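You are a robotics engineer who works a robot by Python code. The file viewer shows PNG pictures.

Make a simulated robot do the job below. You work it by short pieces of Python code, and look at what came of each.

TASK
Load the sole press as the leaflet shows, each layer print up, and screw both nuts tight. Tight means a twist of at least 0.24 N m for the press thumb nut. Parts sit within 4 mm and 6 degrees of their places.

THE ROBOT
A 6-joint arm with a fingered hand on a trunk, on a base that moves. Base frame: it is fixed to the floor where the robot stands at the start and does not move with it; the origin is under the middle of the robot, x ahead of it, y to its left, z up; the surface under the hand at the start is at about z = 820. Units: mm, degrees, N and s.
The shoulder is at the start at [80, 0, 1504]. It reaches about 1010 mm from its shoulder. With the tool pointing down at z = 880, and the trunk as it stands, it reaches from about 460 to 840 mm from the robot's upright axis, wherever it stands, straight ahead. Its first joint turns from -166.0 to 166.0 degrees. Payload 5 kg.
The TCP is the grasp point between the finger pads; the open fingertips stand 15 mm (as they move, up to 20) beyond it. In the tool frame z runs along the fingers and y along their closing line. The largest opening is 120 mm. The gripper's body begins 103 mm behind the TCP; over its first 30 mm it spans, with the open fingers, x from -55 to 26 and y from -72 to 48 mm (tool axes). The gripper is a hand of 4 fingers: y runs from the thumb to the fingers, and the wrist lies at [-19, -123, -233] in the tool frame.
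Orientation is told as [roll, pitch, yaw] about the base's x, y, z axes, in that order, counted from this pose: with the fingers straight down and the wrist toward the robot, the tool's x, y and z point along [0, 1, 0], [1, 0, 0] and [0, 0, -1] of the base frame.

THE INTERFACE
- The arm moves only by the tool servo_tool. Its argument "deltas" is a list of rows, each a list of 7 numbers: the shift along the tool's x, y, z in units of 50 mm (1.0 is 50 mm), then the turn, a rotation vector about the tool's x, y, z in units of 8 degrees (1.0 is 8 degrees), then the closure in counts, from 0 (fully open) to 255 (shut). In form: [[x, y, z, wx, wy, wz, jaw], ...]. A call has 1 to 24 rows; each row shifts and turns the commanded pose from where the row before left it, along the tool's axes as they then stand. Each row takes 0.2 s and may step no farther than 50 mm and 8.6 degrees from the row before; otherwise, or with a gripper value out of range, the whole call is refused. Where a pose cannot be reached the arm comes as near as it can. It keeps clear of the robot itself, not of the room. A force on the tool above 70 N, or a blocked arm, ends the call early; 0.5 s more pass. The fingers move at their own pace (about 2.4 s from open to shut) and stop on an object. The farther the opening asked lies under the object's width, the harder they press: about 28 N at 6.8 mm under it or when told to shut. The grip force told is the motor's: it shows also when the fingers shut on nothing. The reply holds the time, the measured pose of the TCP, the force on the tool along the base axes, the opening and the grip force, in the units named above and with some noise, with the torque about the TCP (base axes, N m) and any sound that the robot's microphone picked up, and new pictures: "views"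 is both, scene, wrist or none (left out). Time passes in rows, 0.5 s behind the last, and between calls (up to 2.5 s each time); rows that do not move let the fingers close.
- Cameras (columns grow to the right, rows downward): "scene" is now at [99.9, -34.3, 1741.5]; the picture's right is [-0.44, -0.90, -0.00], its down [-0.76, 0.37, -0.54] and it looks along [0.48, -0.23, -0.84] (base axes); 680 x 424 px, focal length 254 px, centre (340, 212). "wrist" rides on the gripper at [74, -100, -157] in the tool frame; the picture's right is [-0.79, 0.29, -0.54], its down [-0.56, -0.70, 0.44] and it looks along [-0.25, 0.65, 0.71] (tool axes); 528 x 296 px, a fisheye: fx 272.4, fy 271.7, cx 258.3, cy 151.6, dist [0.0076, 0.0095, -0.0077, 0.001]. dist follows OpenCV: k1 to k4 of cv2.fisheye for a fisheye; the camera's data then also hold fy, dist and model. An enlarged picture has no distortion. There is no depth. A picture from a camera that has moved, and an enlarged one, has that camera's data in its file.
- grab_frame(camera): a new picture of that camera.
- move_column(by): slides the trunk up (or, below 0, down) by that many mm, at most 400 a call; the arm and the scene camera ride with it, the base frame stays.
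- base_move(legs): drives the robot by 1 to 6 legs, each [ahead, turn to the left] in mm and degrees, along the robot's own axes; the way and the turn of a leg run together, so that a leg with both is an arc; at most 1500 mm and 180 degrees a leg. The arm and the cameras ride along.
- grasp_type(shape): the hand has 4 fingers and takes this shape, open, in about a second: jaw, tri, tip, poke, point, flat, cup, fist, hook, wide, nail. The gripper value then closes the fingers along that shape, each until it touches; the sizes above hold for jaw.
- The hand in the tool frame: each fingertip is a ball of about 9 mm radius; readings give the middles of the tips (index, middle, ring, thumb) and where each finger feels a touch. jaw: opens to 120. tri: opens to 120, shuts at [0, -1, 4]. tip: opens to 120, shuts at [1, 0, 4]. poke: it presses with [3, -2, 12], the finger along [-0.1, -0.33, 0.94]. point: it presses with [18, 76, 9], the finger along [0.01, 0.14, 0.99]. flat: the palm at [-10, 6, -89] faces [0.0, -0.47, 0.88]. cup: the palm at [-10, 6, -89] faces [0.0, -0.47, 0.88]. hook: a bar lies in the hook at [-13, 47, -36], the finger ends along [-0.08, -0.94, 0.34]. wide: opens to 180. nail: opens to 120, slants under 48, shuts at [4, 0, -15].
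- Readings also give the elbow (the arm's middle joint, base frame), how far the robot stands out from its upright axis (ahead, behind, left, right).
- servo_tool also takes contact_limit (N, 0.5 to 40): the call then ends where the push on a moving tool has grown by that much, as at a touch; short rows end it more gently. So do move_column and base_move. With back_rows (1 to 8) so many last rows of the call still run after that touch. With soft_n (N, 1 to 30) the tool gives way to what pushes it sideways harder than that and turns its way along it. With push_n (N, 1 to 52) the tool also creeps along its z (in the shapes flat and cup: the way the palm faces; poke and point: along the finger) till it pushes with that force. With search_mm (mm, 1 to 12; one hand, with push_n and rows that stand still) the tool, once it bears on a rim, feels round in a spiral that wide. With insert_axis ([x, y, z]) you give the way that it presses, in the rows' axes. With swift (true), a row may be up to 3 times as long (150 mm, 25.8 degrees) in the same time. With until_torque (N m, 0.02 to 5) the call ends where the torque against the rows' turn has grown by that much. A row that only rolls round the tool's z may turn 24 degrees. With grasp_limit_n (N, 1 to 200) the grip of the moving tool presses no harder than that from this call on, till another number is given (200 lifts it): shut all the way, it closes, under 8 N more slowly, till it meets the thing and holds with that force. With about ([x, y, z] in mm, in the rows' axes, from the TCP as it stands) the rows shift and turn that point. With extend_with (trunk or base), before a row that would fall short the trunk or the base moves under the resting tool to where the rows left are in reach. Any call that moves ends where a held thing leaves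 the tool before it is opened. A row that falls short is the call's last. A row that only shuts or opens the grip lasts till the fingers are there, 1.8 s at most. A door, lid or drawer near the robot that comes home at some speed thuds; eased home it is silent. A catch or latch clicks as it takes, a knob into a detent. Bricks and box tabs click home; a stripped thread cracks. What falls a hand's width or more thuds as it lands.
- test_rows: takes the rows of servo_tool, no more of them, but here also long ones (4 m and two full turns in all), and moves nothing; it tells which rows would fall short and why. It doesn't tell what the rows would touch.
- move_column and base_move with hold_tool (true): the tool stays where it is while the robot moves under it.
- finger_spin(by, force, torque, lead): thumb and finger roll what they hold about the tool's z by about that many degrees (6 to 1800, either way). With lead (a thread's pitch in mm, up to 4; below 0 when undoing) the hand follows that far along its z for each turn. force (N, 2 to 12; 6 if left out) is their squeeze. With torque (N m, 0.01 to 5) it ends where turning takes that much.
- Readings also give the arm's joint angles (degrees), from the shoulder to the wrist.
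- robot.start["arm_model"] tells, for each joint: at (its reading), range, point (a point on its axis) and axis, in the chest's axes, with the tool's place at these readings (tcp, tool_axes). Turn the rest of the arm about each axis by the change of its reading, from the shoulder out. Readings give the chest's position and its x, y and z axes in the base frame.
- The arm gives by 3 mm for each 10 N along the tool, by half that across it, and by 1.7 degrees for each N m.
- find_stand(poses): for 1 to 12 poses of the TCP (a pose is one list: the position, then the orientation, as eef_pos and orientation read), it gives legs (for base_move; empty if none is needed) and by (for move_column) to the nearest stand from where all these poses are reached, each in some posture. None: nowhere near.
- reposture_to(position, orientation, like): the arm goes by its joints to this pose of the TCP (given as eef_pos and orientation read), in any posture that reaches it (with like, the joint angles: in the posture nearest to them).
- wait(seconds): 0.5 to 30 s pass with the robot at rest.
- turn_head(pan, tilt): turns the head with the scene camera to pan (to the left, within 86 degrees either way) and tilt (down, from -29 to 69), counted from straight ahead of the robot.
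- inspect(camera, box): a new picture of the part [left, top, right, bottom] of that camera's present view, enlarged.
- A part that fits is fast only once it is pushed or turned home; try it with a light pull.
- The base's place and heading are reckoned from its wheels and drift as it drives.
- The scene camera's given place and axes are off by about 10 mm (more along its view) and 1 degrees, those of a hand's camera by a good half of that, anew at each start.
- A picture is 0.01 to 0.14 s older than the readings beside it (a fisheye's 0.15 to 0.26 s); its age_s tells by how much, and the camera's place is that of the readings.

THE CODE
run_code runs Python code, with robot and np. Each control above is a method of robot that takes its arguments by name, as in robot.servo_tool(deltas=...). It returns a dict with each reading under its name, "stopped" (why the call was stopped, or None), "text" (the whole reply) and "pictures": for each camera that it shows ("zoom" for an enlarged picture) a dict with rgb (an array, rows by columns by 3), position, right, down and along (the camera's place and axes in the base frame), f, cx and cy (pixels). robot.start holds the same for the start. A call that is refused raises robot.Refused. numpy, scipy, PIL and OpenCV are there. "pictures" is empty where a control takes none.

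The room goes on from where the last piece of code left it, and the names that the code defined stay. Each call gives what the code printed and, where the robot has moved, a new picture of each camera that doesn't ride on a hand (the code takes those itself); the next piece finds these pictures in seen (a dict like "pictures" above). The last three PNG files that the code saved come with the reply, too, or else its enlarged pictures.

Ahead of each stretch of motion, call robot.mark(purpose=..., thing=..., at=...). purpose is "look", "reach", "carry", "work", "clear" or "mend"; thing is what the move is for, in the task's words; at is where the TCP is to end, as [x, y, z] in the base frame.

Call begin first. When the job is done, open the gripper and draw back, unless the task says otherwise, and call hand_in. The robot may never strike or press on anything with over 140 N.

Request:
begin()

```text
The code runs in /workdir/runs/start0.
time_s: 0.0
eef_pos: [229.8, -550.2, 1118.8]
orientation: [0.0, 0.0, 0.0]
contact_force: [0.3, -0.4, -0.3]
ft_torque: [0.0, 0.01, -0.02]
opening: 119.9
finger_force: 0.0
shape: jaw
fingertips: [[8.3, 68.3, 3.7], [-13.7, 68.9, 5.1], [-35.5, 68.6, 0.2], [0.0, -68.8, 1.9]]
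joint angles: [87.4, 35.3, 0.0, 88.8, 41.6, -115.2, -66.0]
elbow: [95.1, -267.4, 1195.3]
trunk travel left (down, up): [-783.0, 57.0]
robot x, y, heading: [-0.3, -0.6, -0.0]
stands out: [321.0, 296.0, 338.0, 624.0]
chest position: [-0.3, 0.4, 1504.4]
chest axes: [[1.0, 0.0, 0.0], [0.0, 1.0, 0.0002], [0.0, -0.0002, 1.0]]
head pan, tilt: [-25.9, 57.5]
at 0 s; pictures: scene
```

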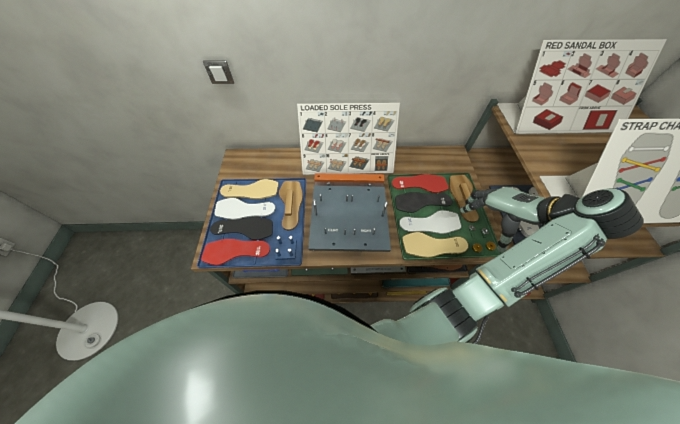

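```python
from PIL import Image
import numpy as np, json
print({k:v for k,v in robot.start.items() if k not in('pictures','text')})
def save(p,name):
    Image.fromarray(p['rgb']).save(name)
r=robot.inspect(camera='scene',box=[290,95,410,180])
print(r['text']); p=r['pictures']; print(p.keys()); 
z=p['zoom']; print({k:v for k,v in z.items() if k!='rgb'}, z['rgb'].shape)
save(z,'leaf.png')
r=robot.inspect(camera='scene',box=[190,165,350,275]); save(r['pictures']['zoom'],'left.png')
r=robot.inspect(camera='scene',box=[345,165,505,275]); save(r['pictures']['zoom'],'right.png')
```

```text
{'stopped': None, 'time_s': 0.0, 'eef_pos': [229.8, -550.2, 1118.8], 'orientation': [0.0, 0.0, 0.0], 'contact_force': [0.3, -0.4, -0.3], 'ft_torque': [0.0, 0.01, -0.02], 'opening': 119.9, 'finger_force': 0.0, 'shape': 'jaw', 'fingertips': [[8.3, 68.3, 3.7], [-13.7, 68.9, 5.1], [-35.5, 68.6, 0.2], [0.0, -68.8, 1.9]], 'joint angles': [87.4, 35.3, 0.0, 88.8, 41.6, -115.2, -66.0], 'elbow': [95.1, -267.4, 1195.3], 'trunk travel left (down, up)': [-783.0, 57.0], 'robot x, y, heading': [-0.3, -0.6, -0.0], 'stands out': [321.0, 296.0, 338.0, 624.0], 'chest position': [-0.3, 0.4, 1504.4], 'chest axes': [[1.0, 0.0, 0.0], [0.0, 1.0, 0.0002], [0.0, -0.0002, 1.0]], 'head pan, tilt': [-25.9, 57.5], 'arm_model': {'at': [87.38, 35.33, 0.0, 88.8, 41.62, -115.17, -66.01], 'range': [[-164.0, 164.0], [-66.0, 124.0], [0.0, 0.0], [2.0, 147.0], [-164.0, 164.0], [-115.0, 115.0], [-172.0, 172.0]], 'point': [[79.9, 0.3, 105.1], [79.9, 0.3, 0.1], [83.2, -70.3, -99.6], [92.2, -266.5, -309.6], [97.3, -378.1, -280.7], [106.1, -569.2, -151.0], [148.2, -569.2, -206.9]], 'axis': [[0.0, -0.0002, -1.0], [-0.999, -0.0458, 0.0], [0.0, 0.0, 0.0], [-0.999, -0.0458, 0.0], [0.0379, -0.8268, 0.5612], [-0.7297, -0.4066, -0.5498], [0.6018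, -0.0001, -0.7986]], 'slides': [False, False, False, False, False, False, False], 'tcp': [229.0, -549.8, -384.0], 'tool_axes': [[0.0, 1.0, -0.0001], [1.0, 0.0, 0.0], [0.0, -0.0001, -1.0]]}}
4.99 times; it has an f, cx and cy of its own
dict_keys(['zoom'])
{'position': array([  99.9,  -34.3, 1741.5]), 'right': array([-4.372e-01, -8.993e-01, -2.000e-04]), 'down': array([-0.7582,  0.3687, -0.5378]), 'along': array([ 0.4837, -0.235 , -0.8431]), 'f': 1268.6, 'cx': 290.1, 'cy': 583.6, 'age_s': 0.051} (424, 680, 3)
at 0 s; pictures: leaf.png, left.png, right.png
```

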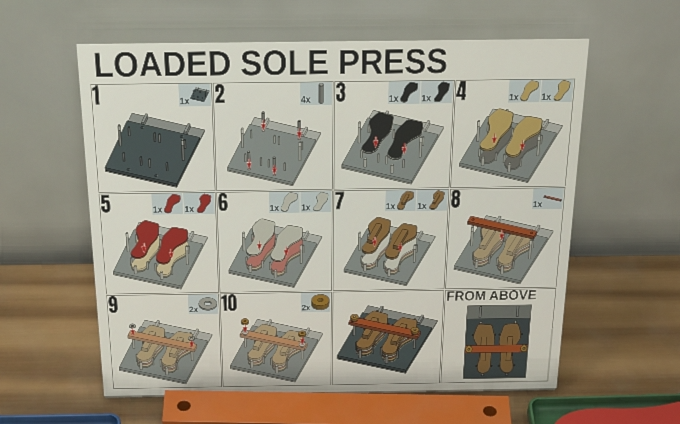

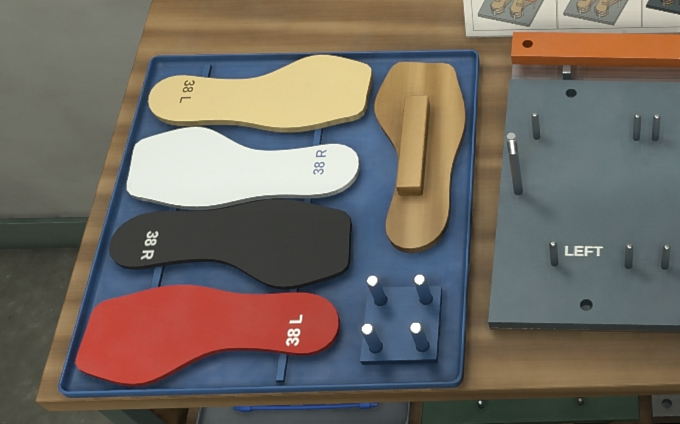

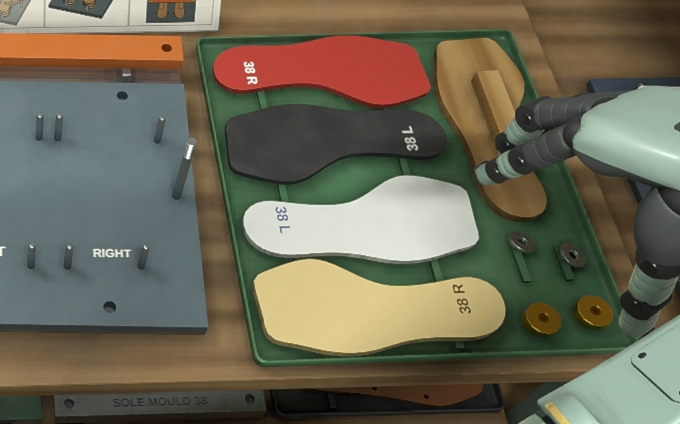

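```python
def zoom(box,name=None,cam='scene',up=1):
    r=robot.inspect(camera=cam,box=list(box)); z=r['pictures']['zoom']
    if name:
        im=Image.fromarray(z['rgb'])
        if up!=1: im=im.resize((int(im.width*up),int(im.height*up)),Image.LANCZOS)
        im.save(name)
    return z
z=zoom([298,108,352,142],'l1.png',up=2)
z=zoom([348,108,402,142],'l2.png',up=2)
z=zoom([298,140,402,176],'l3.png',up=2)
print(z['f'],z['rgb'].shape)
```

```text
1662.8 (424, 680, 3)
at 0 s; pictures: l1.png, l2.png, l3.png
```

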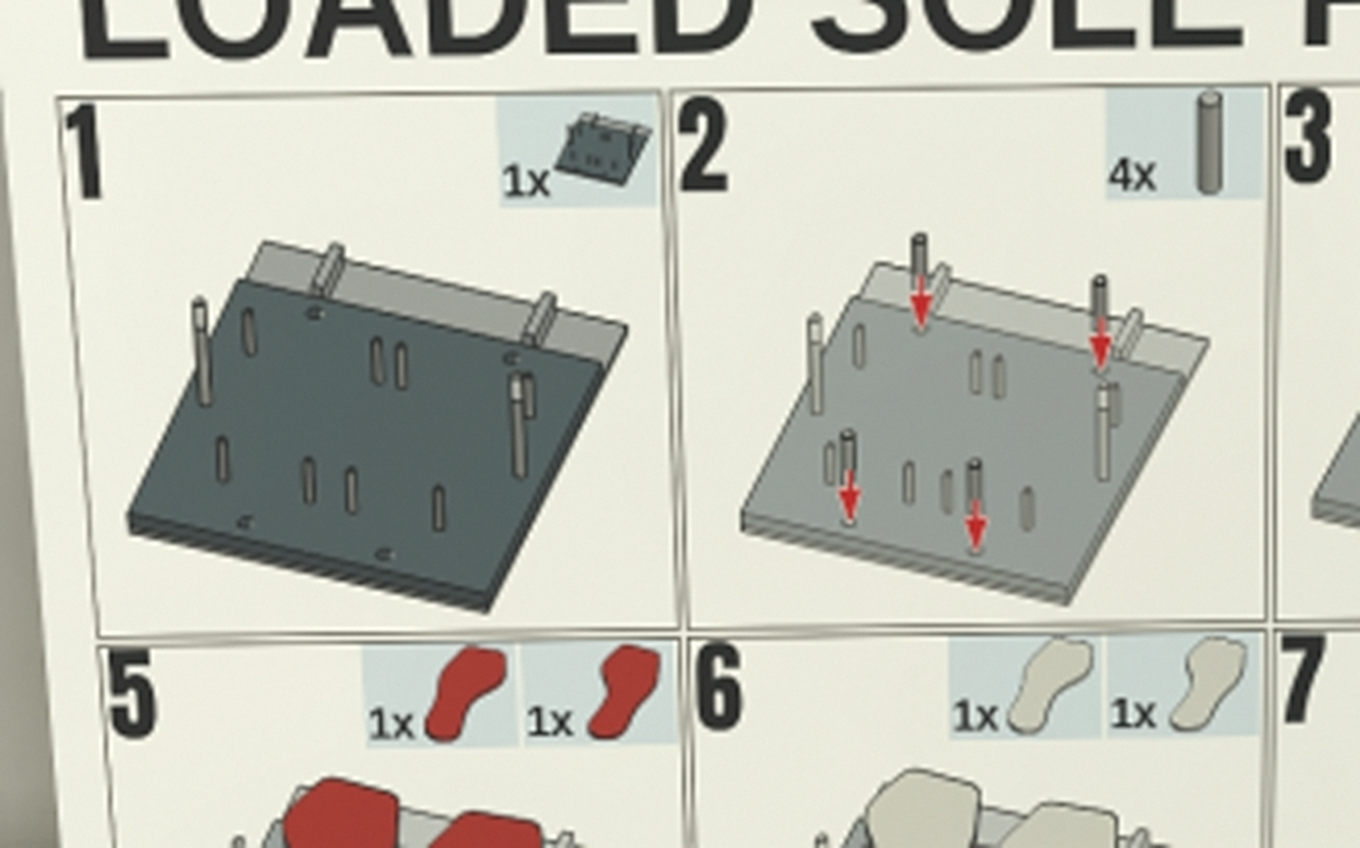

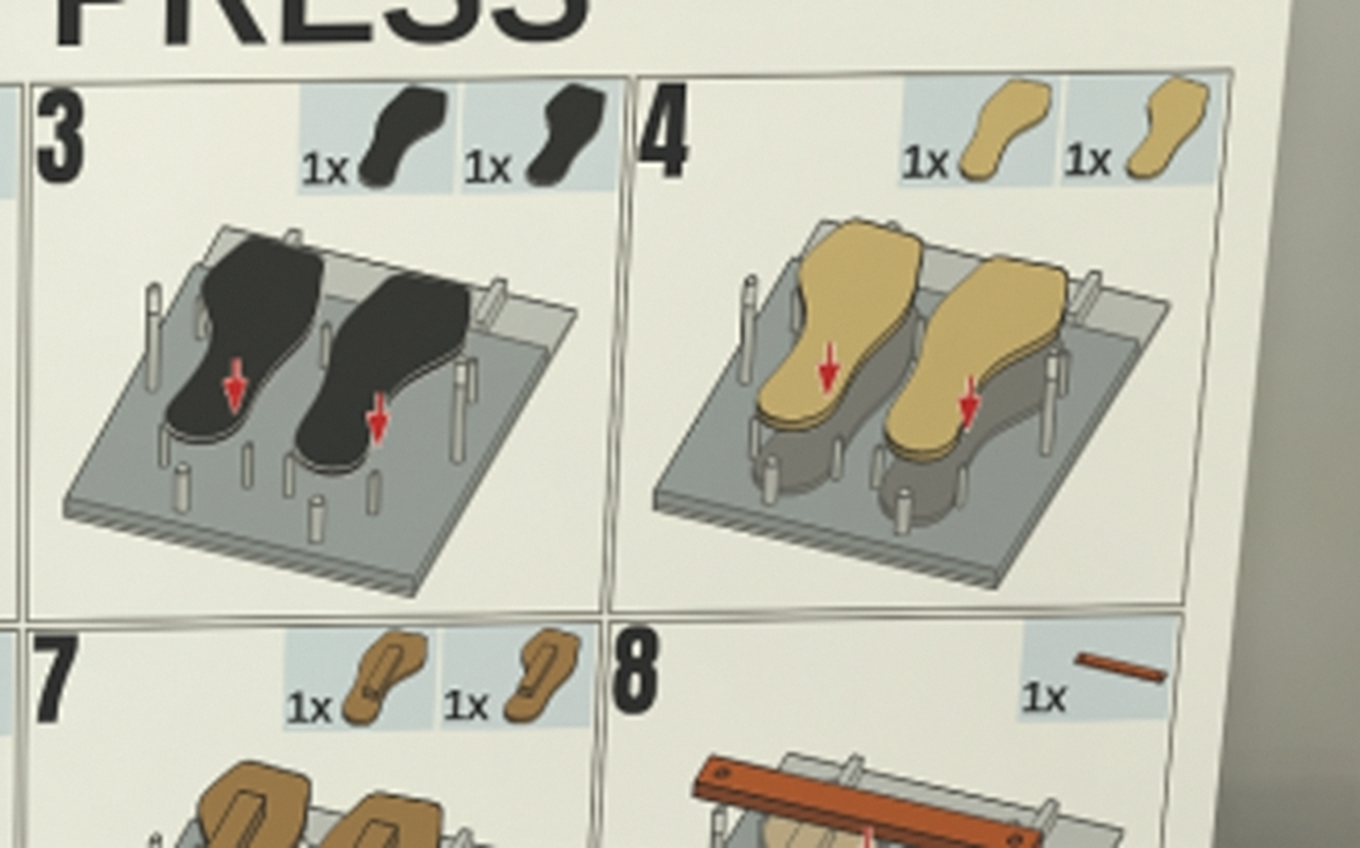

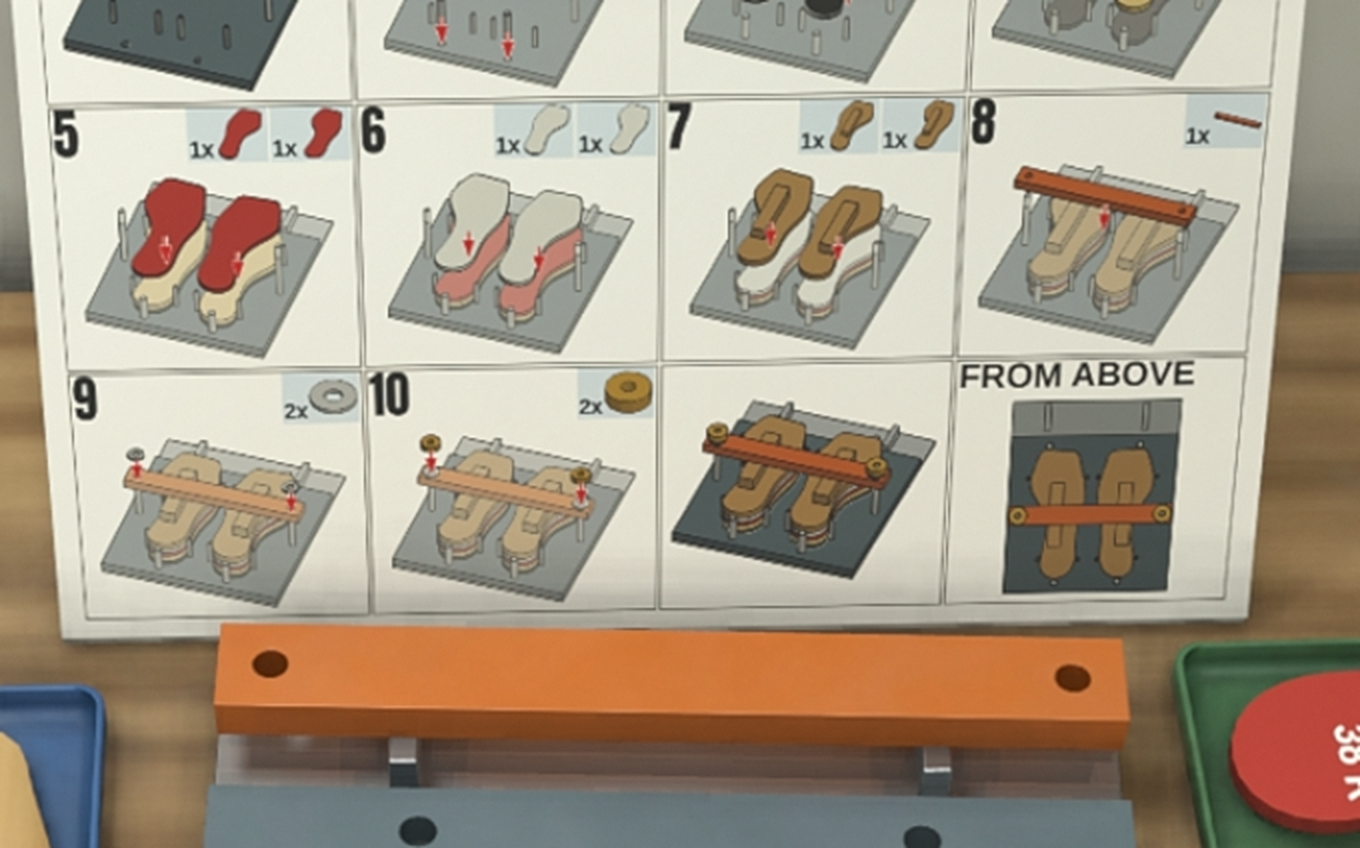

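```python
Z={}
Z['press']=zoom([295,168,405,256],'a.png',up=2)
Z['pins']=zoom([262,228,312,268],'b.png',up=2)
Z['nuts']=zoom([455,215,505,258],'c.png',up=2)
z=zoom([366,150,400,176],'d.png',up=2)
for k,z in Z.items(): print(k,z['f'],z['cx'],z['cy'],z['rgb'].shape)
```

```text
press 1225.3 291.8 212.0 (424, 680, 3)
pins 2695.7 901.8 -169.6 (424, 680, 3)
nuts 2507.6 -1040.5 -29.6 (424, 680, 3)
at 0 s; pictures: b.png, c.png, d.png
```

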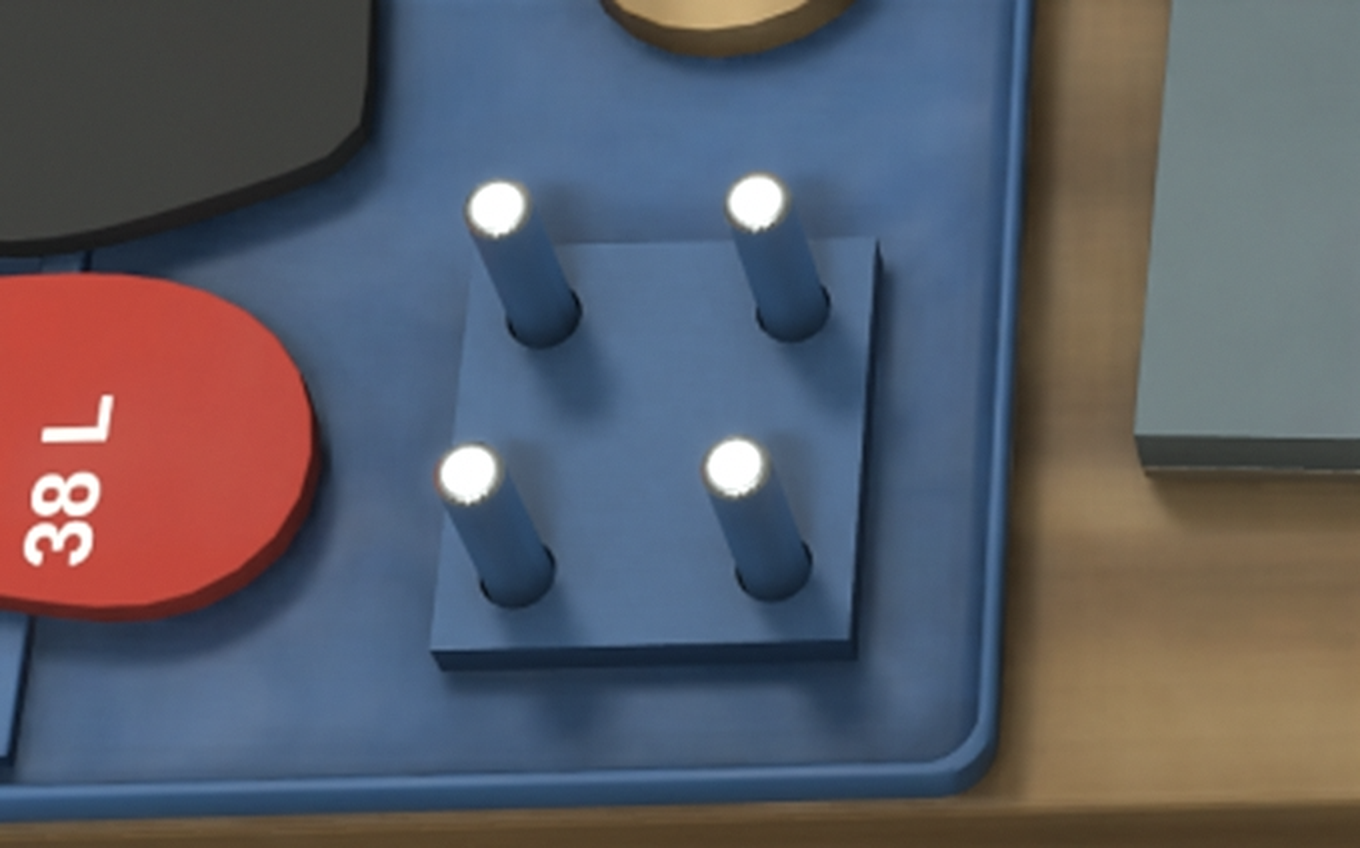

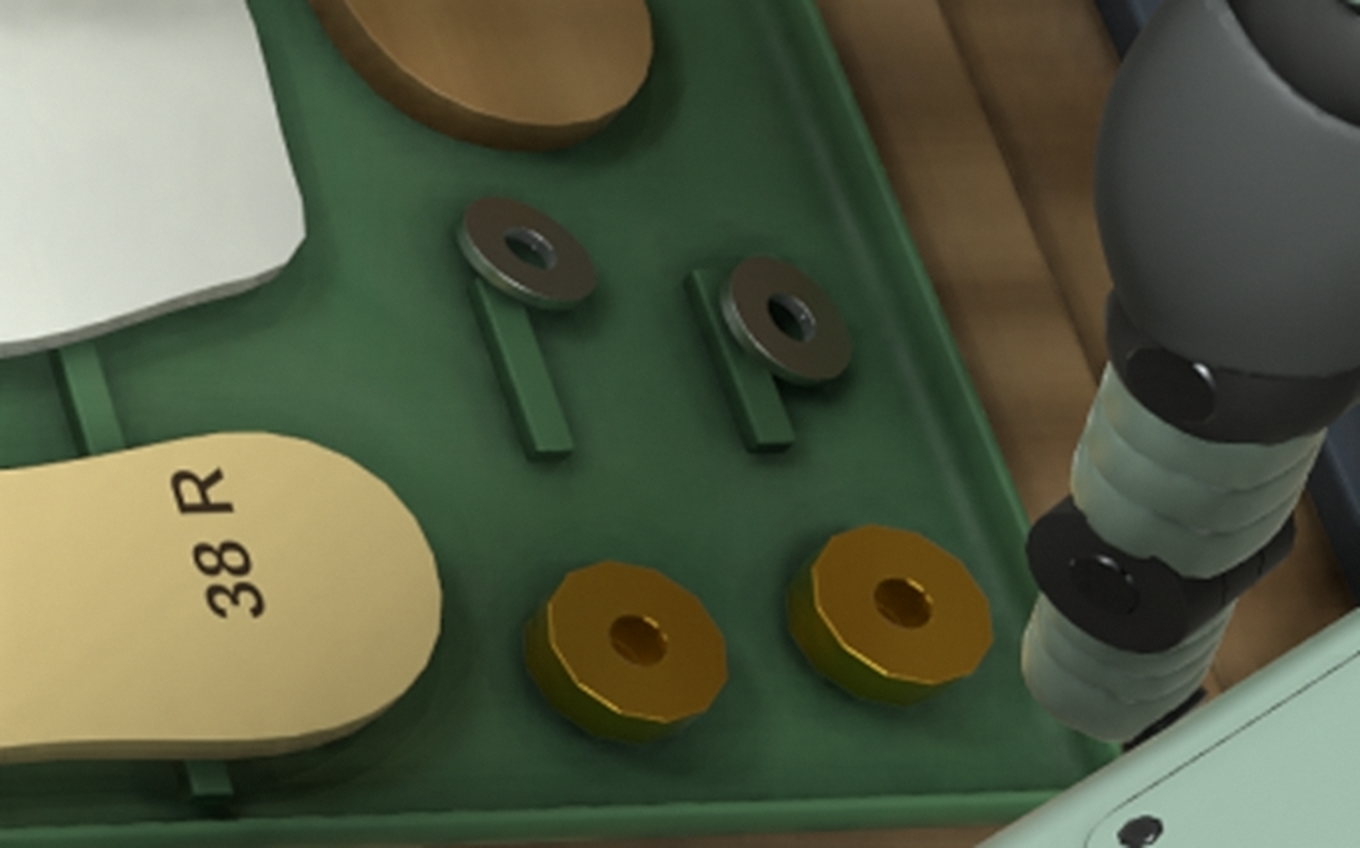

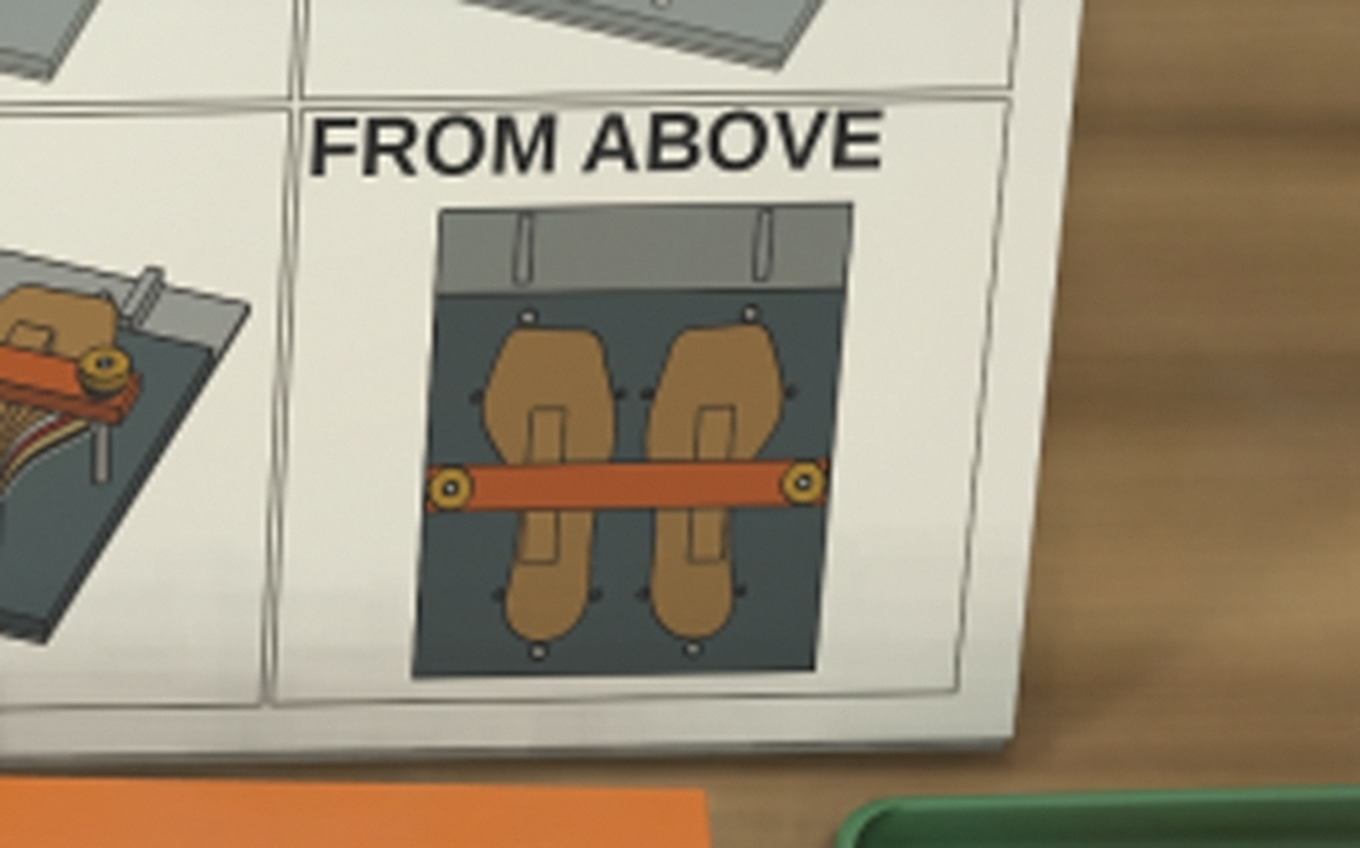

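View /workdir/runs/start0/a.png

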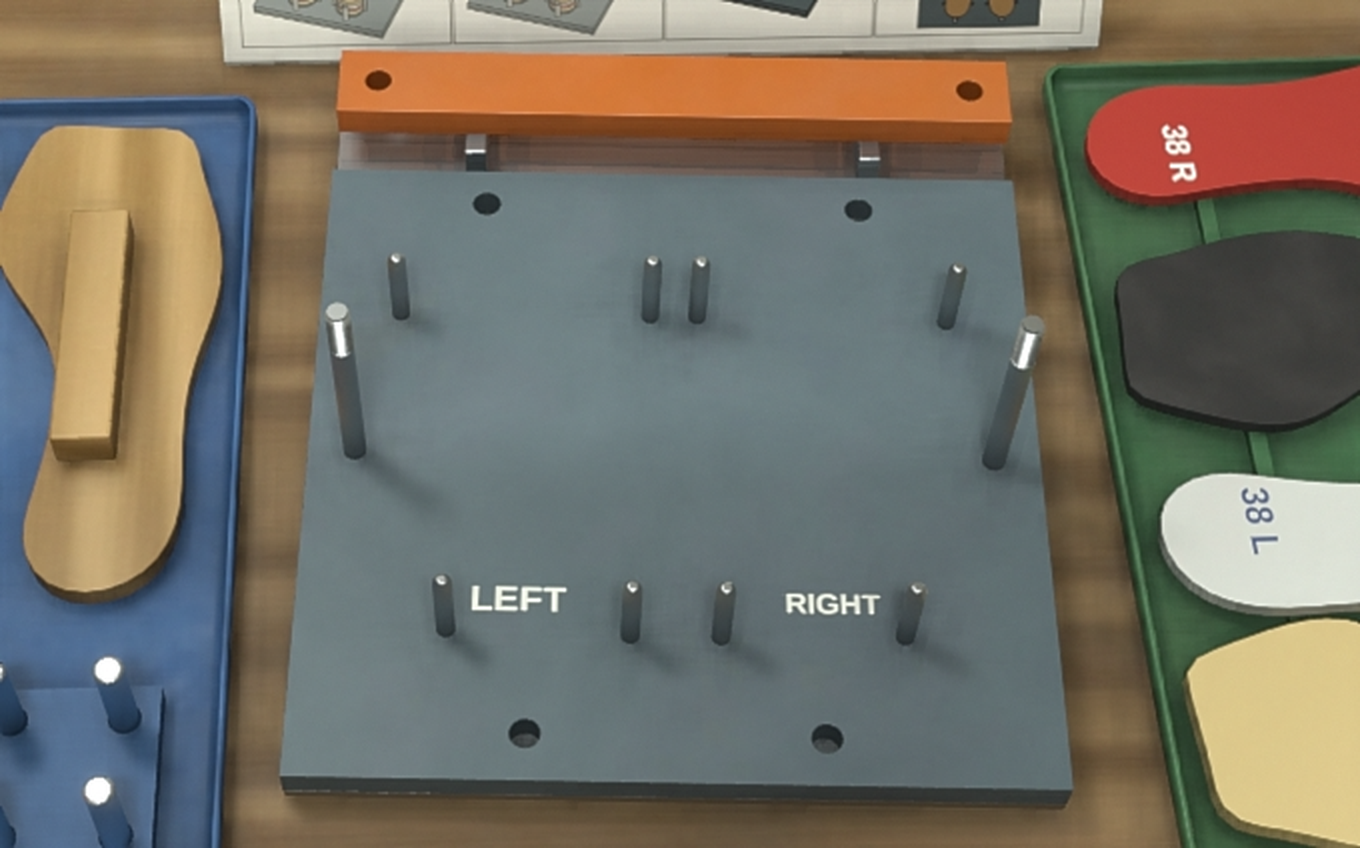

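```python
import cv2
from scipy.spatial.transform import Rotation as Rot
np.set_printoptions(precision=2,suppress=True,linewidth=160)
def ray(c,u,v):
    d=np.array(c['right'])*(u-c['cx'])/c['f']+np.array(c['down'])*(v-c['cy'])/c['f']+np.array(c['along'])
    return d/np.linalg.norm(d)
def hit(c,u,v,z):
    d=ray(c,u,v); p=np.array(c['position'],float); return p+d*(z-p[2])/d[2]
def proj(c,P):
    P=np.asarray(P,float)-np.array(c['position'])
    a=P@np.array(c['along'])
    return np.stack([c['cx']+c['f']*(P@np.array(c['right']))/a, c['cy']+c['f']*(P@np.array(c['down']))/a],-1)
def u2(x): return (np.array(x,float)+0.5)/2-0.5
c=Z['press']
for n,(u,v) in dict(FL=(281,774),FR=(1073,790),BL=(333,170),BR=(1013,181),hBL=(486,203),hBR=(858,210),hFL=(524,733),hFR=(827,738),sL=(354,451),sR=(994,461)).items():
    print(n,hit(c,*u2((u,v)),835))
s=robot.start['pictures']['scene']; print({k:v for k,v in s.items() if k!='rgb'})
w=robot.grab_frame(camera='wrist'); w=w['pictures']['wrist']; print({k:v for k,v in w.items() if k!='rgb'})
Image.fromarray(w['rgb']).resize((1056,592),Image.LANCZOS).save('w.png')
Image.fromarray(s['rgb']).resize((1360,848),Image.LANCZOS).save('s.png')
```

```text
FL [ 523.34 -104.46  835.  ]
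FR [ 378.12 -387.16  835.  ]
BL [ 799.14 -242.89  835.  ]
BR [ 653.79 -526.79  835.  ]
hBL [ 749.96 -299.38  835.  ]
hBR [ 670.64 -453.12  835.  ]
hFL [ 496.99 -200.04  835.  ]
hFR [ 441.23 -309.62  835.  ]
sL [ 651.5  -190.82  835.  ]
sR [ 525.15 -438.94  835.  ]
{'position': array([  99.9,  -34.3, 1741.5]), 'right': array([-0.44, -0.9 , -0.  ]), 'down': array([-0.76,  0.37, -0.54]), 'along': array([ 0.48, -0.23, -0.84]), 'f': 254.3, 'cx': 340.0, 'cy': 212.0, 'age_s': 0.051}
{'position': array([ 129.2, -477.2, 1276. ]), 'right': array([ 0.29, -0.79,  0.54]), 'down': array([-0.7 , -0.56, -0.44]), 'along': array([ 0.65, -0.25, -0.71]), 'f': 272.4, 'cx': 258.3, 'cy': 151.6, 'fy': 271.7, 'dist': array([ 0.01,  0.01, -0.01,  0.  ]), 'model': 'fisheye', 'age_s': 0.198}
at 0 s; pictures: w.png, s.png
```

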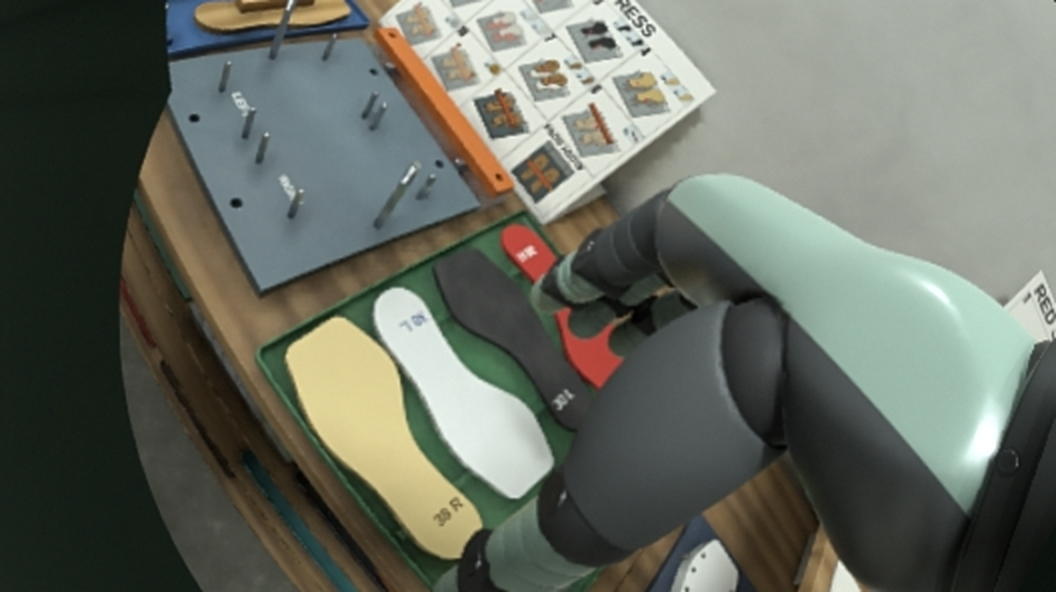

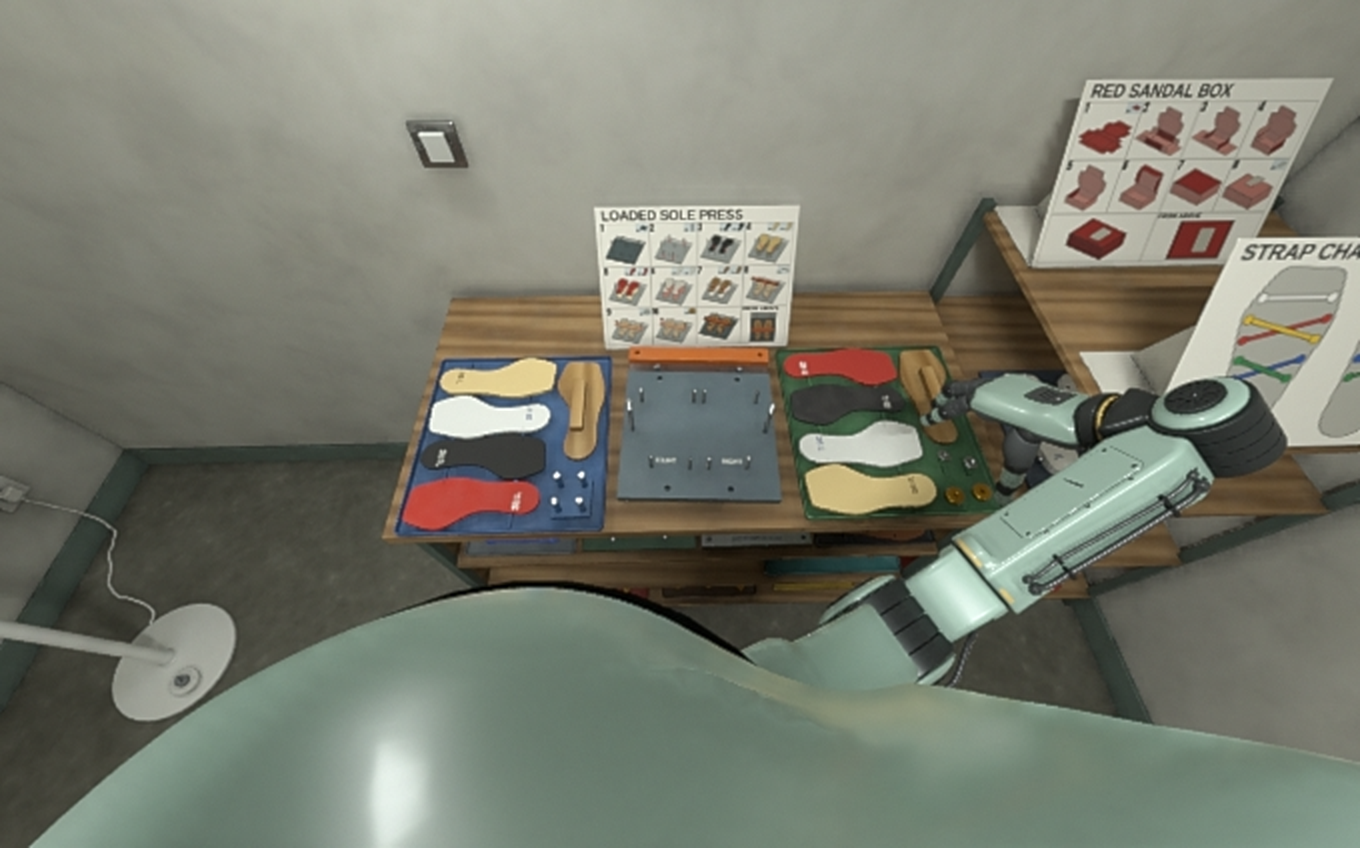

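```python
TH=np.radians(-27.0)
Fw=np.array([np.cos(TH),np.sin(TH),0]); Lf=np.array([-np.sin(TH),np.cos(TH),0]); UP=np.array([0,0,1.])
def T2B(a,b,z): return Fw*a+Lf*b+UP*z
def B2T(p): p=np.asarray(p,float); return np.stack([p@Fw,p@Lf,p[...,2]],-1)
tiles0=[]
for x0 in (185,265,345,415):
    for y0 in (160,205):
        tiles0.append(zoom([x0,y0,x0+110,y0+68]))
def ortho(tiles,z,a0,a1,b0,b1,s=1.0):
    A=np.arange(a1,a0,-1/s); B=np.arange(b1,b0,-1/s)
    BB,AA=np.meshgrid(B,A)
    P=AA[...,None]*Fw+BB[...,None]*Lf+UP*z
    acc=np.zeros(P.shape); wt=np.zeros(P.shape[:2])+1e-9
    for c in tiles:
        uv=proj(c,P).astype(np.float32); H,W=c['rgb'].shape[:2]
        w=np.clip(np.minimum(np.minimum(uv[...,0],W-1-uv[...,0]),np.minimum(uv[...,1],H-1-uv[...,1])),0,40)
        acc+=cv2.remap(c['rgb'],uv[...,0],uv[...,1],cv2.INTER_CUBIC)*w[...,None]; wt+=w
    return (acc/wt[...,None]).clip(0,255).astype(np.uint8)
def grid(im,a1,b1,s,step=50):
    im=im.copy(); H,W=im.shape[:2]
    for a in np.arange(np.floor(a1/step)*step,a1-H/s,-step):
        y=int(round((a1-a)*s)); cv2.line(im,(0,y),(12,y),(255,255,0),1); cv2.putText(im,str(int(a)),(14,y+4),0,0.4,(255,255,0),1)
        for b in np.arange(np.floor(b1/step)*step,b1-W/s,-step):
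            x=int(round((b1-b)*s)); cv2.drawMarker(im,(x,y),(255,0,255),0,5,1)
    for b in np.arange(np.floor(b1/step)*step,b1-W/s,-step):
        x=int(round((b1-b)*s)); cv2.putText(im,str(int(b)),(x-12,12),0,0.4,(255,255,0),1)
    return im
o=ortho(tiles0,835,420,940,-680,620,1.1)
Image.fromarray(grid(o,940,620,1.1)).save('o.png')
o=ortho(tiles0,835,430,900,130,600,2)
Image.fromarray(grid(o,900,600,2)).save('oL.png')
o=ortho(tiles0,835,430,920,-660,-160,2)
Image.fromarray(grid(o,920,-160,2)).save('oR.png')
```

```text
at 0 s; pictures: o.png, oL.png, oR.png
```

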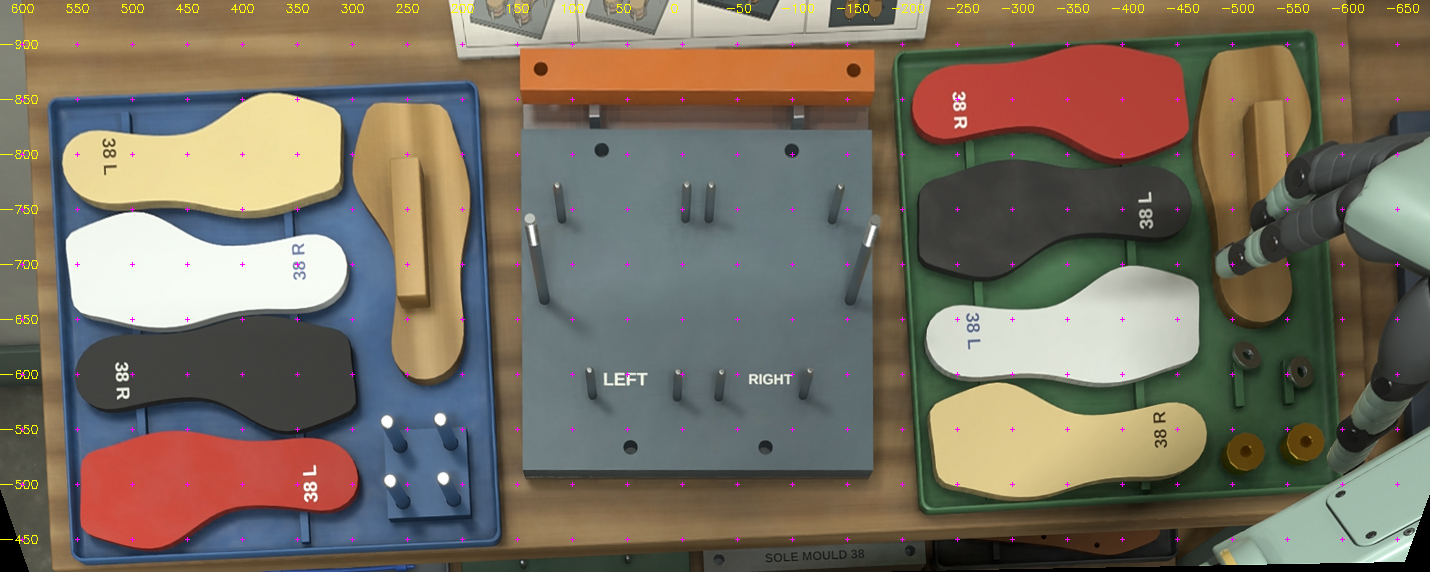

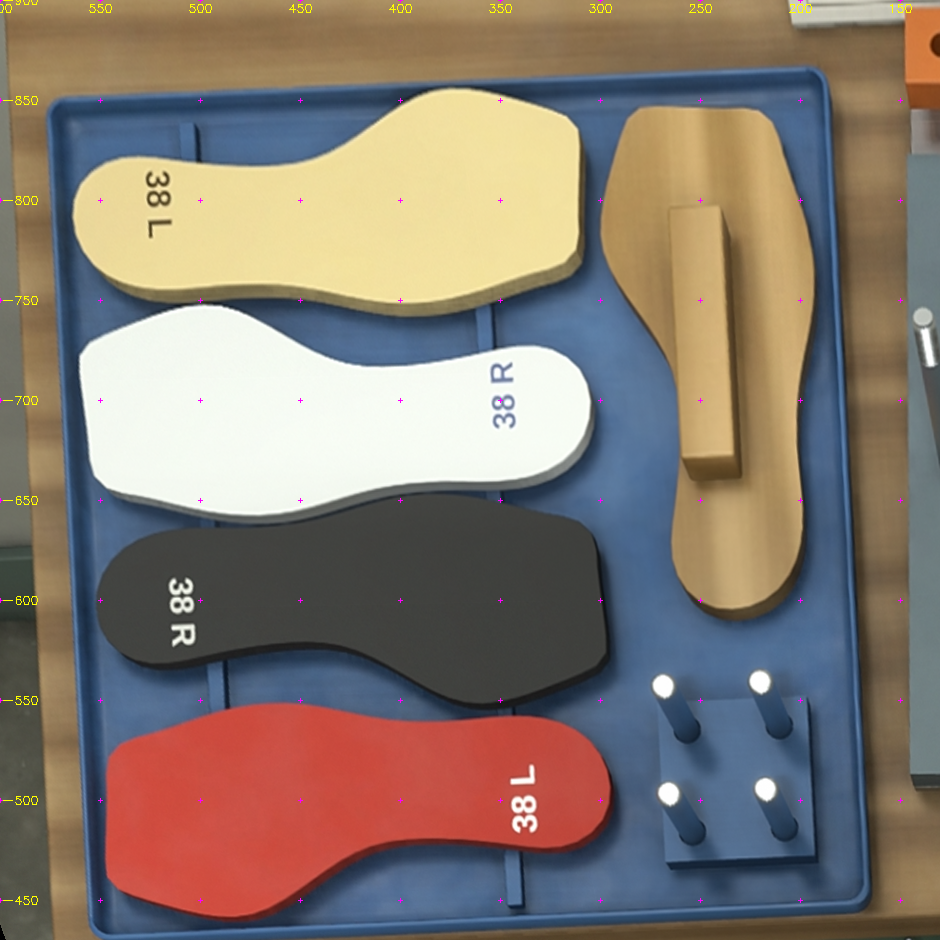

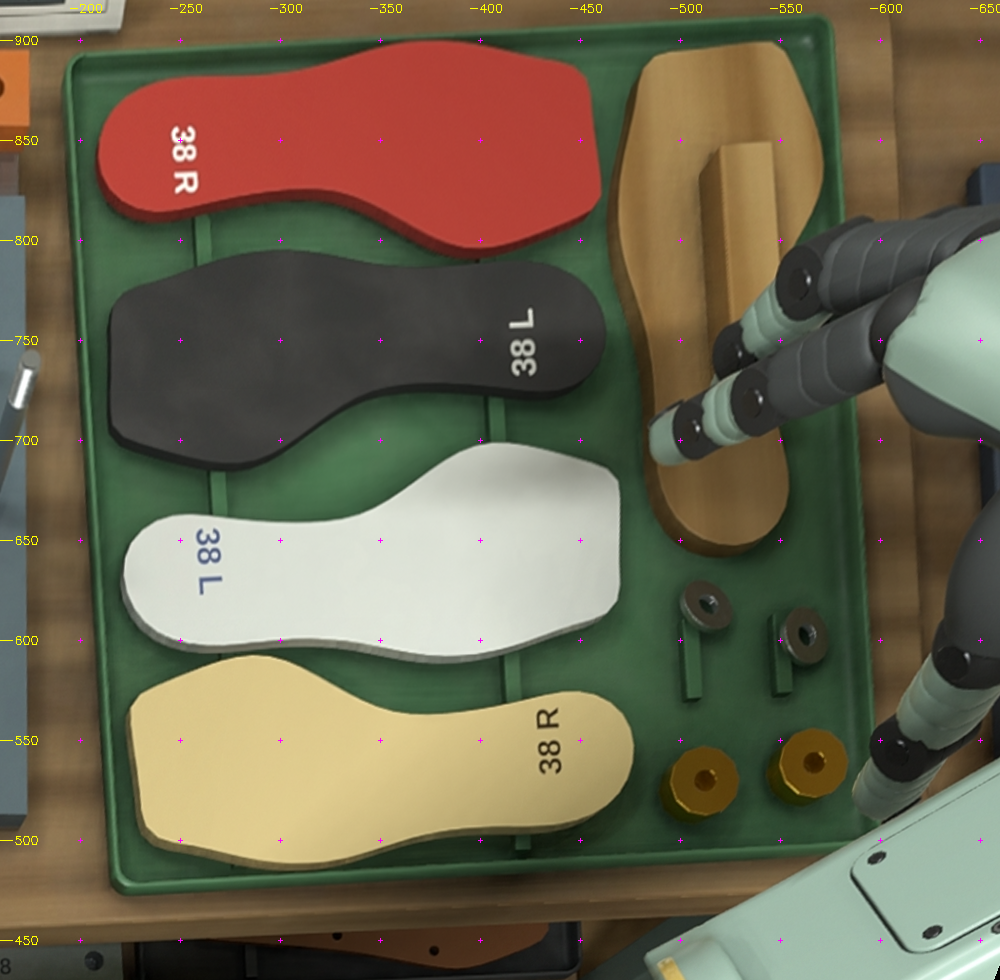

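```python
from scipy.optimize import least_squares
AM=robot.start['arm_model']
J=[0,1,3,4,5,6]
q0=np.array(AM['at']); PT=np.array(AM['point']); AX=np.array(AM['axis']); RG=np.array(AM['range'])
R0=np.array([[0,1,0],[1,0,0],[0,0,-1.]]).T
def Rof(ori): return Rot.from_euler('xyz',ori,degrees=True).as_matrix()@R0
def oriof(R): return Rot.from_matrix(R@R0.T).as_euler('xyz',degrees=True)
def fk(q,full=False):
    R=np.eye(3); t=np.zeros(3); pts=[]
    for i in range(7):
        pts.append(R@PT[i]+t)
        if i==2: continue
        Ri=Rot.from_rotvec(AX[i]/np.linalg.norm(AX[i])*np.radians(q[i]-q0[i])).as_matrix()
        t=t+R@(PT[i]-Ri@PT[i]); R=R@Ri
    p=R@np.array(AM['tcp'])+t; Rt=R@np.array(AM['tool_axes']).T
    return (p,Rt,pts) if full else (p,Rt)
def ik(p,R,qi,chest=(0,0,1504.4),hd=0,lim=True):
    Rz=Rot.from_euler('z',hd,degrees=True).as_matrix()
    pc=Rz.T@(np.array(p)-np.array(chest)); Rc=Rz.T@R
    def f(x):
        q=np.zeros(7); q[J]=x; pp,RR=fk(q)
        return np.r_[pp-pc,200*Rot.from_matrix(RR@Rc.T).as_rotvec()]
    lo,hi=(RG[J,0],RG[J,1]) if lim else (-np.inf,np.inf)
    s=least_squares(f,np.clip(np.array(qi,float)[J],RG[J,0]+.1,RG[J,1]-.1),bounds=(lo,hi),max_nfev=60)
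    q=np.zeros(7); q[J]=s.x
    return q,np.linalg.norm(s.fun)
def RT(yaw_t,roll=0,pitch=0): # tool down, yaw counted in the table frame
    return Rot.from_euler('z',np.degrees(TH)+yaw_t,degrees=True).as_matrix()@Rof([roll,pitch,0])
print(np.linalg.norm(PT[3]-PT[1]),np.linalg.norm(PT[5]-PT[3]))
poses=dict(pin=(520,235,870,0),hFL=(533,47,880,0),hFR=(533,-75,880,0),hBL=(803,73,880,0),hBR=(803,-99,880,0),
 blkR=(605,440,835,0),blkL=(755,-340,835,0),tanL=(785,440,835,0),tanR=(530,-370,835,0),redL=(510,410,835,0),redR=(850,-310,835,0),whR=(685,410,835,0),whL=(630,-320,835,0),
 Lp=(650,42,845,90),Lm=(650,42,845,-90),Rp=(650,-70,845,90),Rm=(650,-70,845,-90),
 fLp=(715,243,860,90),fLm=(715,243,860,-90),fRp=(765,-520,860,90),fRm=(765,-520,860,-90),bar=(860,-14,860,0),barp=(668,-14,930,0),
 wash=(600,-560,830,-30),nut=(535,-560,830,-30),sL=(668,126,930,0),sR=(668,-153,930,0))
seeds=[[30,40,0,60,0,-70,0],[30,40,0,60,60,-70,-60],[30,40,0,60,-60,-70,60]]
def best(v,chest,hd):
    o=[ik(T2B(*v[:3]),RT(v[3]),s,chest,hd) for s in seeds]
    return min(o,key=lambda x:round(x[1],0))
for n,v in poses.items():
    print(n.ljust(5),end=' ')
    for zc in (1504,1400,1300,1200):
        q,e=best(v,(0,0,zc),0)
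        print((str(q[J].round().astype(int)) if e<1 else 'miss %d'%e).ljust(32),end='')
    print()
```

```text
408.95919111813595 342.01529205577935
pin   [ -2  -1  99 -19 -65  32]       [ -2   1 114 -17 -82  26]       [ -2   8 124 -17 -99  21]       miss 1                          
hFL   [ 29  -6 105   1 -63  -2]       [ 29  -3 120   1 -80  -1]       [ 29   5 131   1 -99  -1]       miss 6                          
hFR   [ 48  -2 102  14 -65 -23]       [ 48   1 116  13 -82 -19]       [ 48   8 127  13 -99 -15]       miss 4                          
hBL   [ 25  38  43  -1 -44   2]       [ 25  36  65  -1 -63   2]       [ 25  39  76  -1 -78   1]       [ 25  45  82  -1 -90   1]       
hBR   [ 41  44  31  13 -40 -22]       [ 41  39  58  10 -62 -16]       [ 41  42  71   9 -76 -14]       [ 41  47  77   9 -88 -12]       
blkR  [-16  30  49 -30 -54  56]       [-16  27  71 -26 -72  45]       [-16  30  84 -24 -85  39]       [-16  36  92 -24 -98  33]       
blkL  miss 49                         miss 8                          [ 62  52  42  23 -65 -40]       [ 62  54  55  21 -78 -34]       
tanL  miss 66                         miss 21                         [ -6  58  30 -23 -58  40]       [ -6  58  47 -20 -74  33]       
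tanR  [ 79  26  56  33 -61 -62]       [ 79  24  76  29 -77 -52]       [ 79  27  89  28 -91 -45]       [  79   33   96   29 -103  -38] 
redL  [-21  14  74 -30 -65  56]       [-21  14  91 -27 -80  47]       [-21  18 103 -27 -94  40]       [ -21   26  110  -28 -107   33] 
redR  miss 97                         miss 53                         miss 24                         miss 7                          
whR   [ -9  43  25 -32 -41  55]       [ -9  35  58 -23 -64  41]       [ -9  36  73 -21 -78  34]       [ -9  41  81 -21 -91  30]       
whL   [ 68  33  44  30 -51 -55]       [ 68  29  68  25 -69 -44]       [ 68  32  81  23 -83 -37]       [ 68  37  89  23 -96 -32]       
Lp    [  38   42   28   37  -81 -111] [  38   36   59   37 -100  -96] [  38   37   73   40 -112  -86] miss 32                         
Lm    [ 14  32  48 -36 -89 107]       [  14   29   70  -37 -105   95] miss 6                          miss 46                         
Rp    miss 11                         [  48   42   47   35 -101 -108] [  48   42   63   38 -115  -97] miss 47                         
Rm    [ 25  29  53 -37 -84  96]       [ 25  27  74 -38 -99  85]       [  25   30   86  -40 -111   75] miss 24                         
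fLp   miss 22                         [ 20  49  35  37 -81 -88]       [ 20  48  55  37 -96 -77]       [  20   52   63   38 -106  -69] 
fLm   miss 42                         miss 11                         [  -1   58   35  -34 -109  111] miss 18                         
fRp   miss 203                        miss 175                        miss 156                        miss 146                        
fRm   miss 119                        miss 79                         miss 53                         miss 38                         
bar   miss 29                         [ 33  50  34   5 -47  -8]       [ 33  48  54   4 -66  -6]       [ 33  52  63   4 -79  -6]       
barp  [ 35  15  89   5 -67  -9]       [ 35  18 102   5 -83  -7]       [ 35  26 109   5 -98  -6]       [  35   36  113    5 -112   -5] 
wash  miss 55                         miss 12                         [ 80  53  40  16 -59 -27]       [ 80  54  53  14 -74 -23]       
nut   miss 29                         [ 85  46  36  21 -51 -37]       [ 85  44  57  18 -68 -29]       [ 85  48  67  16 -82 -25]       
sL    [ 19  15  89  -5 -67   9]       [ 19  18 102  -5 -83   7]       [ 19  26 109  -5 -98   6]       [  19   36  113   -5 -112    5] 
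sR    [ 51  20  81  15 -67 -25]       [ 51  24  94  14 -83 -21]       [ 51  30 101  14 -97 -18]       [  51   39  105   15 -109  -14]
at 0 s; pictures: none, as the robot has not moved
```

```python
WR=np.array([-19,-123,-233.]); 
p_,R_,pts=fk(q0,True); WR=R_.T@(pts[5]-p_); FA=R_.T@AX[6]; print(WR,FA)
L1,L2=408.96,342.0
def quick(v,sh):  # sh shoulder in table frame; returns elbow angle-ish, joint6
    R=Rot.from_euler('z',v[3],degrees=True).as_matrix()@R0
    w=np.array(v[:3])+R@WR; d=w-np.array(sh); r=np.hypot(d[0],d[1]); D=np.linalg.norm(d)
    if D>L1+L2: return D,None
    el=np.arctan2(d[2],r)+np.arccos((L2**2+D**2-L1**2)/(2*L2*D))
    fa=np.r_[d[:2]/r*np.cos(el),np.sin(el)]
    return D,np.degrees(np.arccos(fa@(R@FA)))
print(quick(poses['Lm'],(71,36,1400)),quick(poses['Rp'],(71,36,1400)))
for sa in (80,110,140,170):
  for sb in (0,-40,-80):
    for zc in (1450,1400,1350):
        bad=[]
        for n,v in poses.items():
            if n in('fLp','fLm','fRp'): continue
            D,j6=quick(v,(sa,sb,zc))
            if D>742: bad.append(f'{n}+{D-742:.0f}')
            elif j6>113: bad.append(f'{n}j{j6:.0f}')
        print(sa,sb,zc,bad)
z=zoom([170,250,400,390],'a.png',up=2)
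```

```text
[ -19.42 -122.9  -233.  ] [-0.   0.6  0.8]
(np.float64(658.3513822774686), np.float64(99.70912702440407)) (np.float64(717.071060179292), np.float64(96.0562942027267))
80 0 1450 ['blkL+20', 'tanL+71', 'redR+78', 'fRm+111', 'bar+7', 'wash+19']
80 0 1400 ['tanL+49', 'redR+56', 'fRm+92']
80 0 1350 ['tanL+30', 'redR+37', 'fRm+75']
80 -40 1450 ['blkL+1', 'tanL+93', 'redR+63', 'whR+9', 'fRm+93', 'bar+6']
80 -40 1400 ['tanL+71', 'redR+41', 'fRm+73']
80 -40 1350 ['tanL+52', 'redR+21', 'fRm+56']
80 -80 1450 ['blkR+5', 'tanL+116', 'redR+50', 'whR+32', 'fRm+77', 'bar+7']
80 -80 1400 ['tanL+94', 'redR+27', 'whR+9', 'fRm+57']
80 -80 1350 ['tanL+76', 'redR+7', 'fRm+39']
110 0 1450 ['tanL+50', 'redR+55', 'fRm+88', 'wash+3']
110 0 1400 ['tanL+27', 'redR+32', 'fRm+68']
110 0 1350 ['tanL+7', 'redR+12', 'fRm+50']
110 -40 1450 ['tanL+72', 'redR+39', 'fRm+70']
110 -40 1400 ['tanL+50', 'redR+16', 'fRm+49']
110 -40 1350 ['tanL+30', 'fRm+31']
110 -80 1450 ['tanL+95', 'redR+25', 'whR+14', 'fRm+53']
110 -80 1400 ['tanL+74', 'redR+2', 'fRm+32']
110 -80 1350 ['tanL+55', 'Lmj113', 'fRm+13']
140 0 1450 ['tanL+30', 'redR+32', 'fRm+65']
140 0 1400 ['tanL+6', 'redR+9', 'fRm+45']
140 0 1350 ['Lmj113', 'fRm+26']
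140 -40 1450 ['tanL+52', 'redR+16', 'fRm+46']
140 -40 1400 ['tanL+29', 'fRm+25']
140 -40 1350 ['tanL+9', 'Lmj115', 'fRm+7']
140 -80 1450 ['tanL+76', 'redR+2', 'fRm+29']
140 -80 1400 ['tanL+54', 'fRm+7']
140 -80 1350 ['tanL+34', 'Lmj116']
170 0 1450 ['tanL+10', 'redR+10', 'fRm+43']
170 0 1400 ['fRm+22']
170 0 1350 ['Lmj116', 'Rpj114', 'fRm+3']
170 -40 1450 ['tanL+33', 'fRm+24']
170 -40 1400 ['tanL+9', 'fRm+2']
170 -40 1350 ['Lmj117']
170 -80 1450 ['tanL+57', 'fRm+6']
170 -80 1400 ['tanL+35']
170 -80 1350 ['tanL+14', 'Lmj119', 'Rmj114']
at 0 s; pictures: a.png
```

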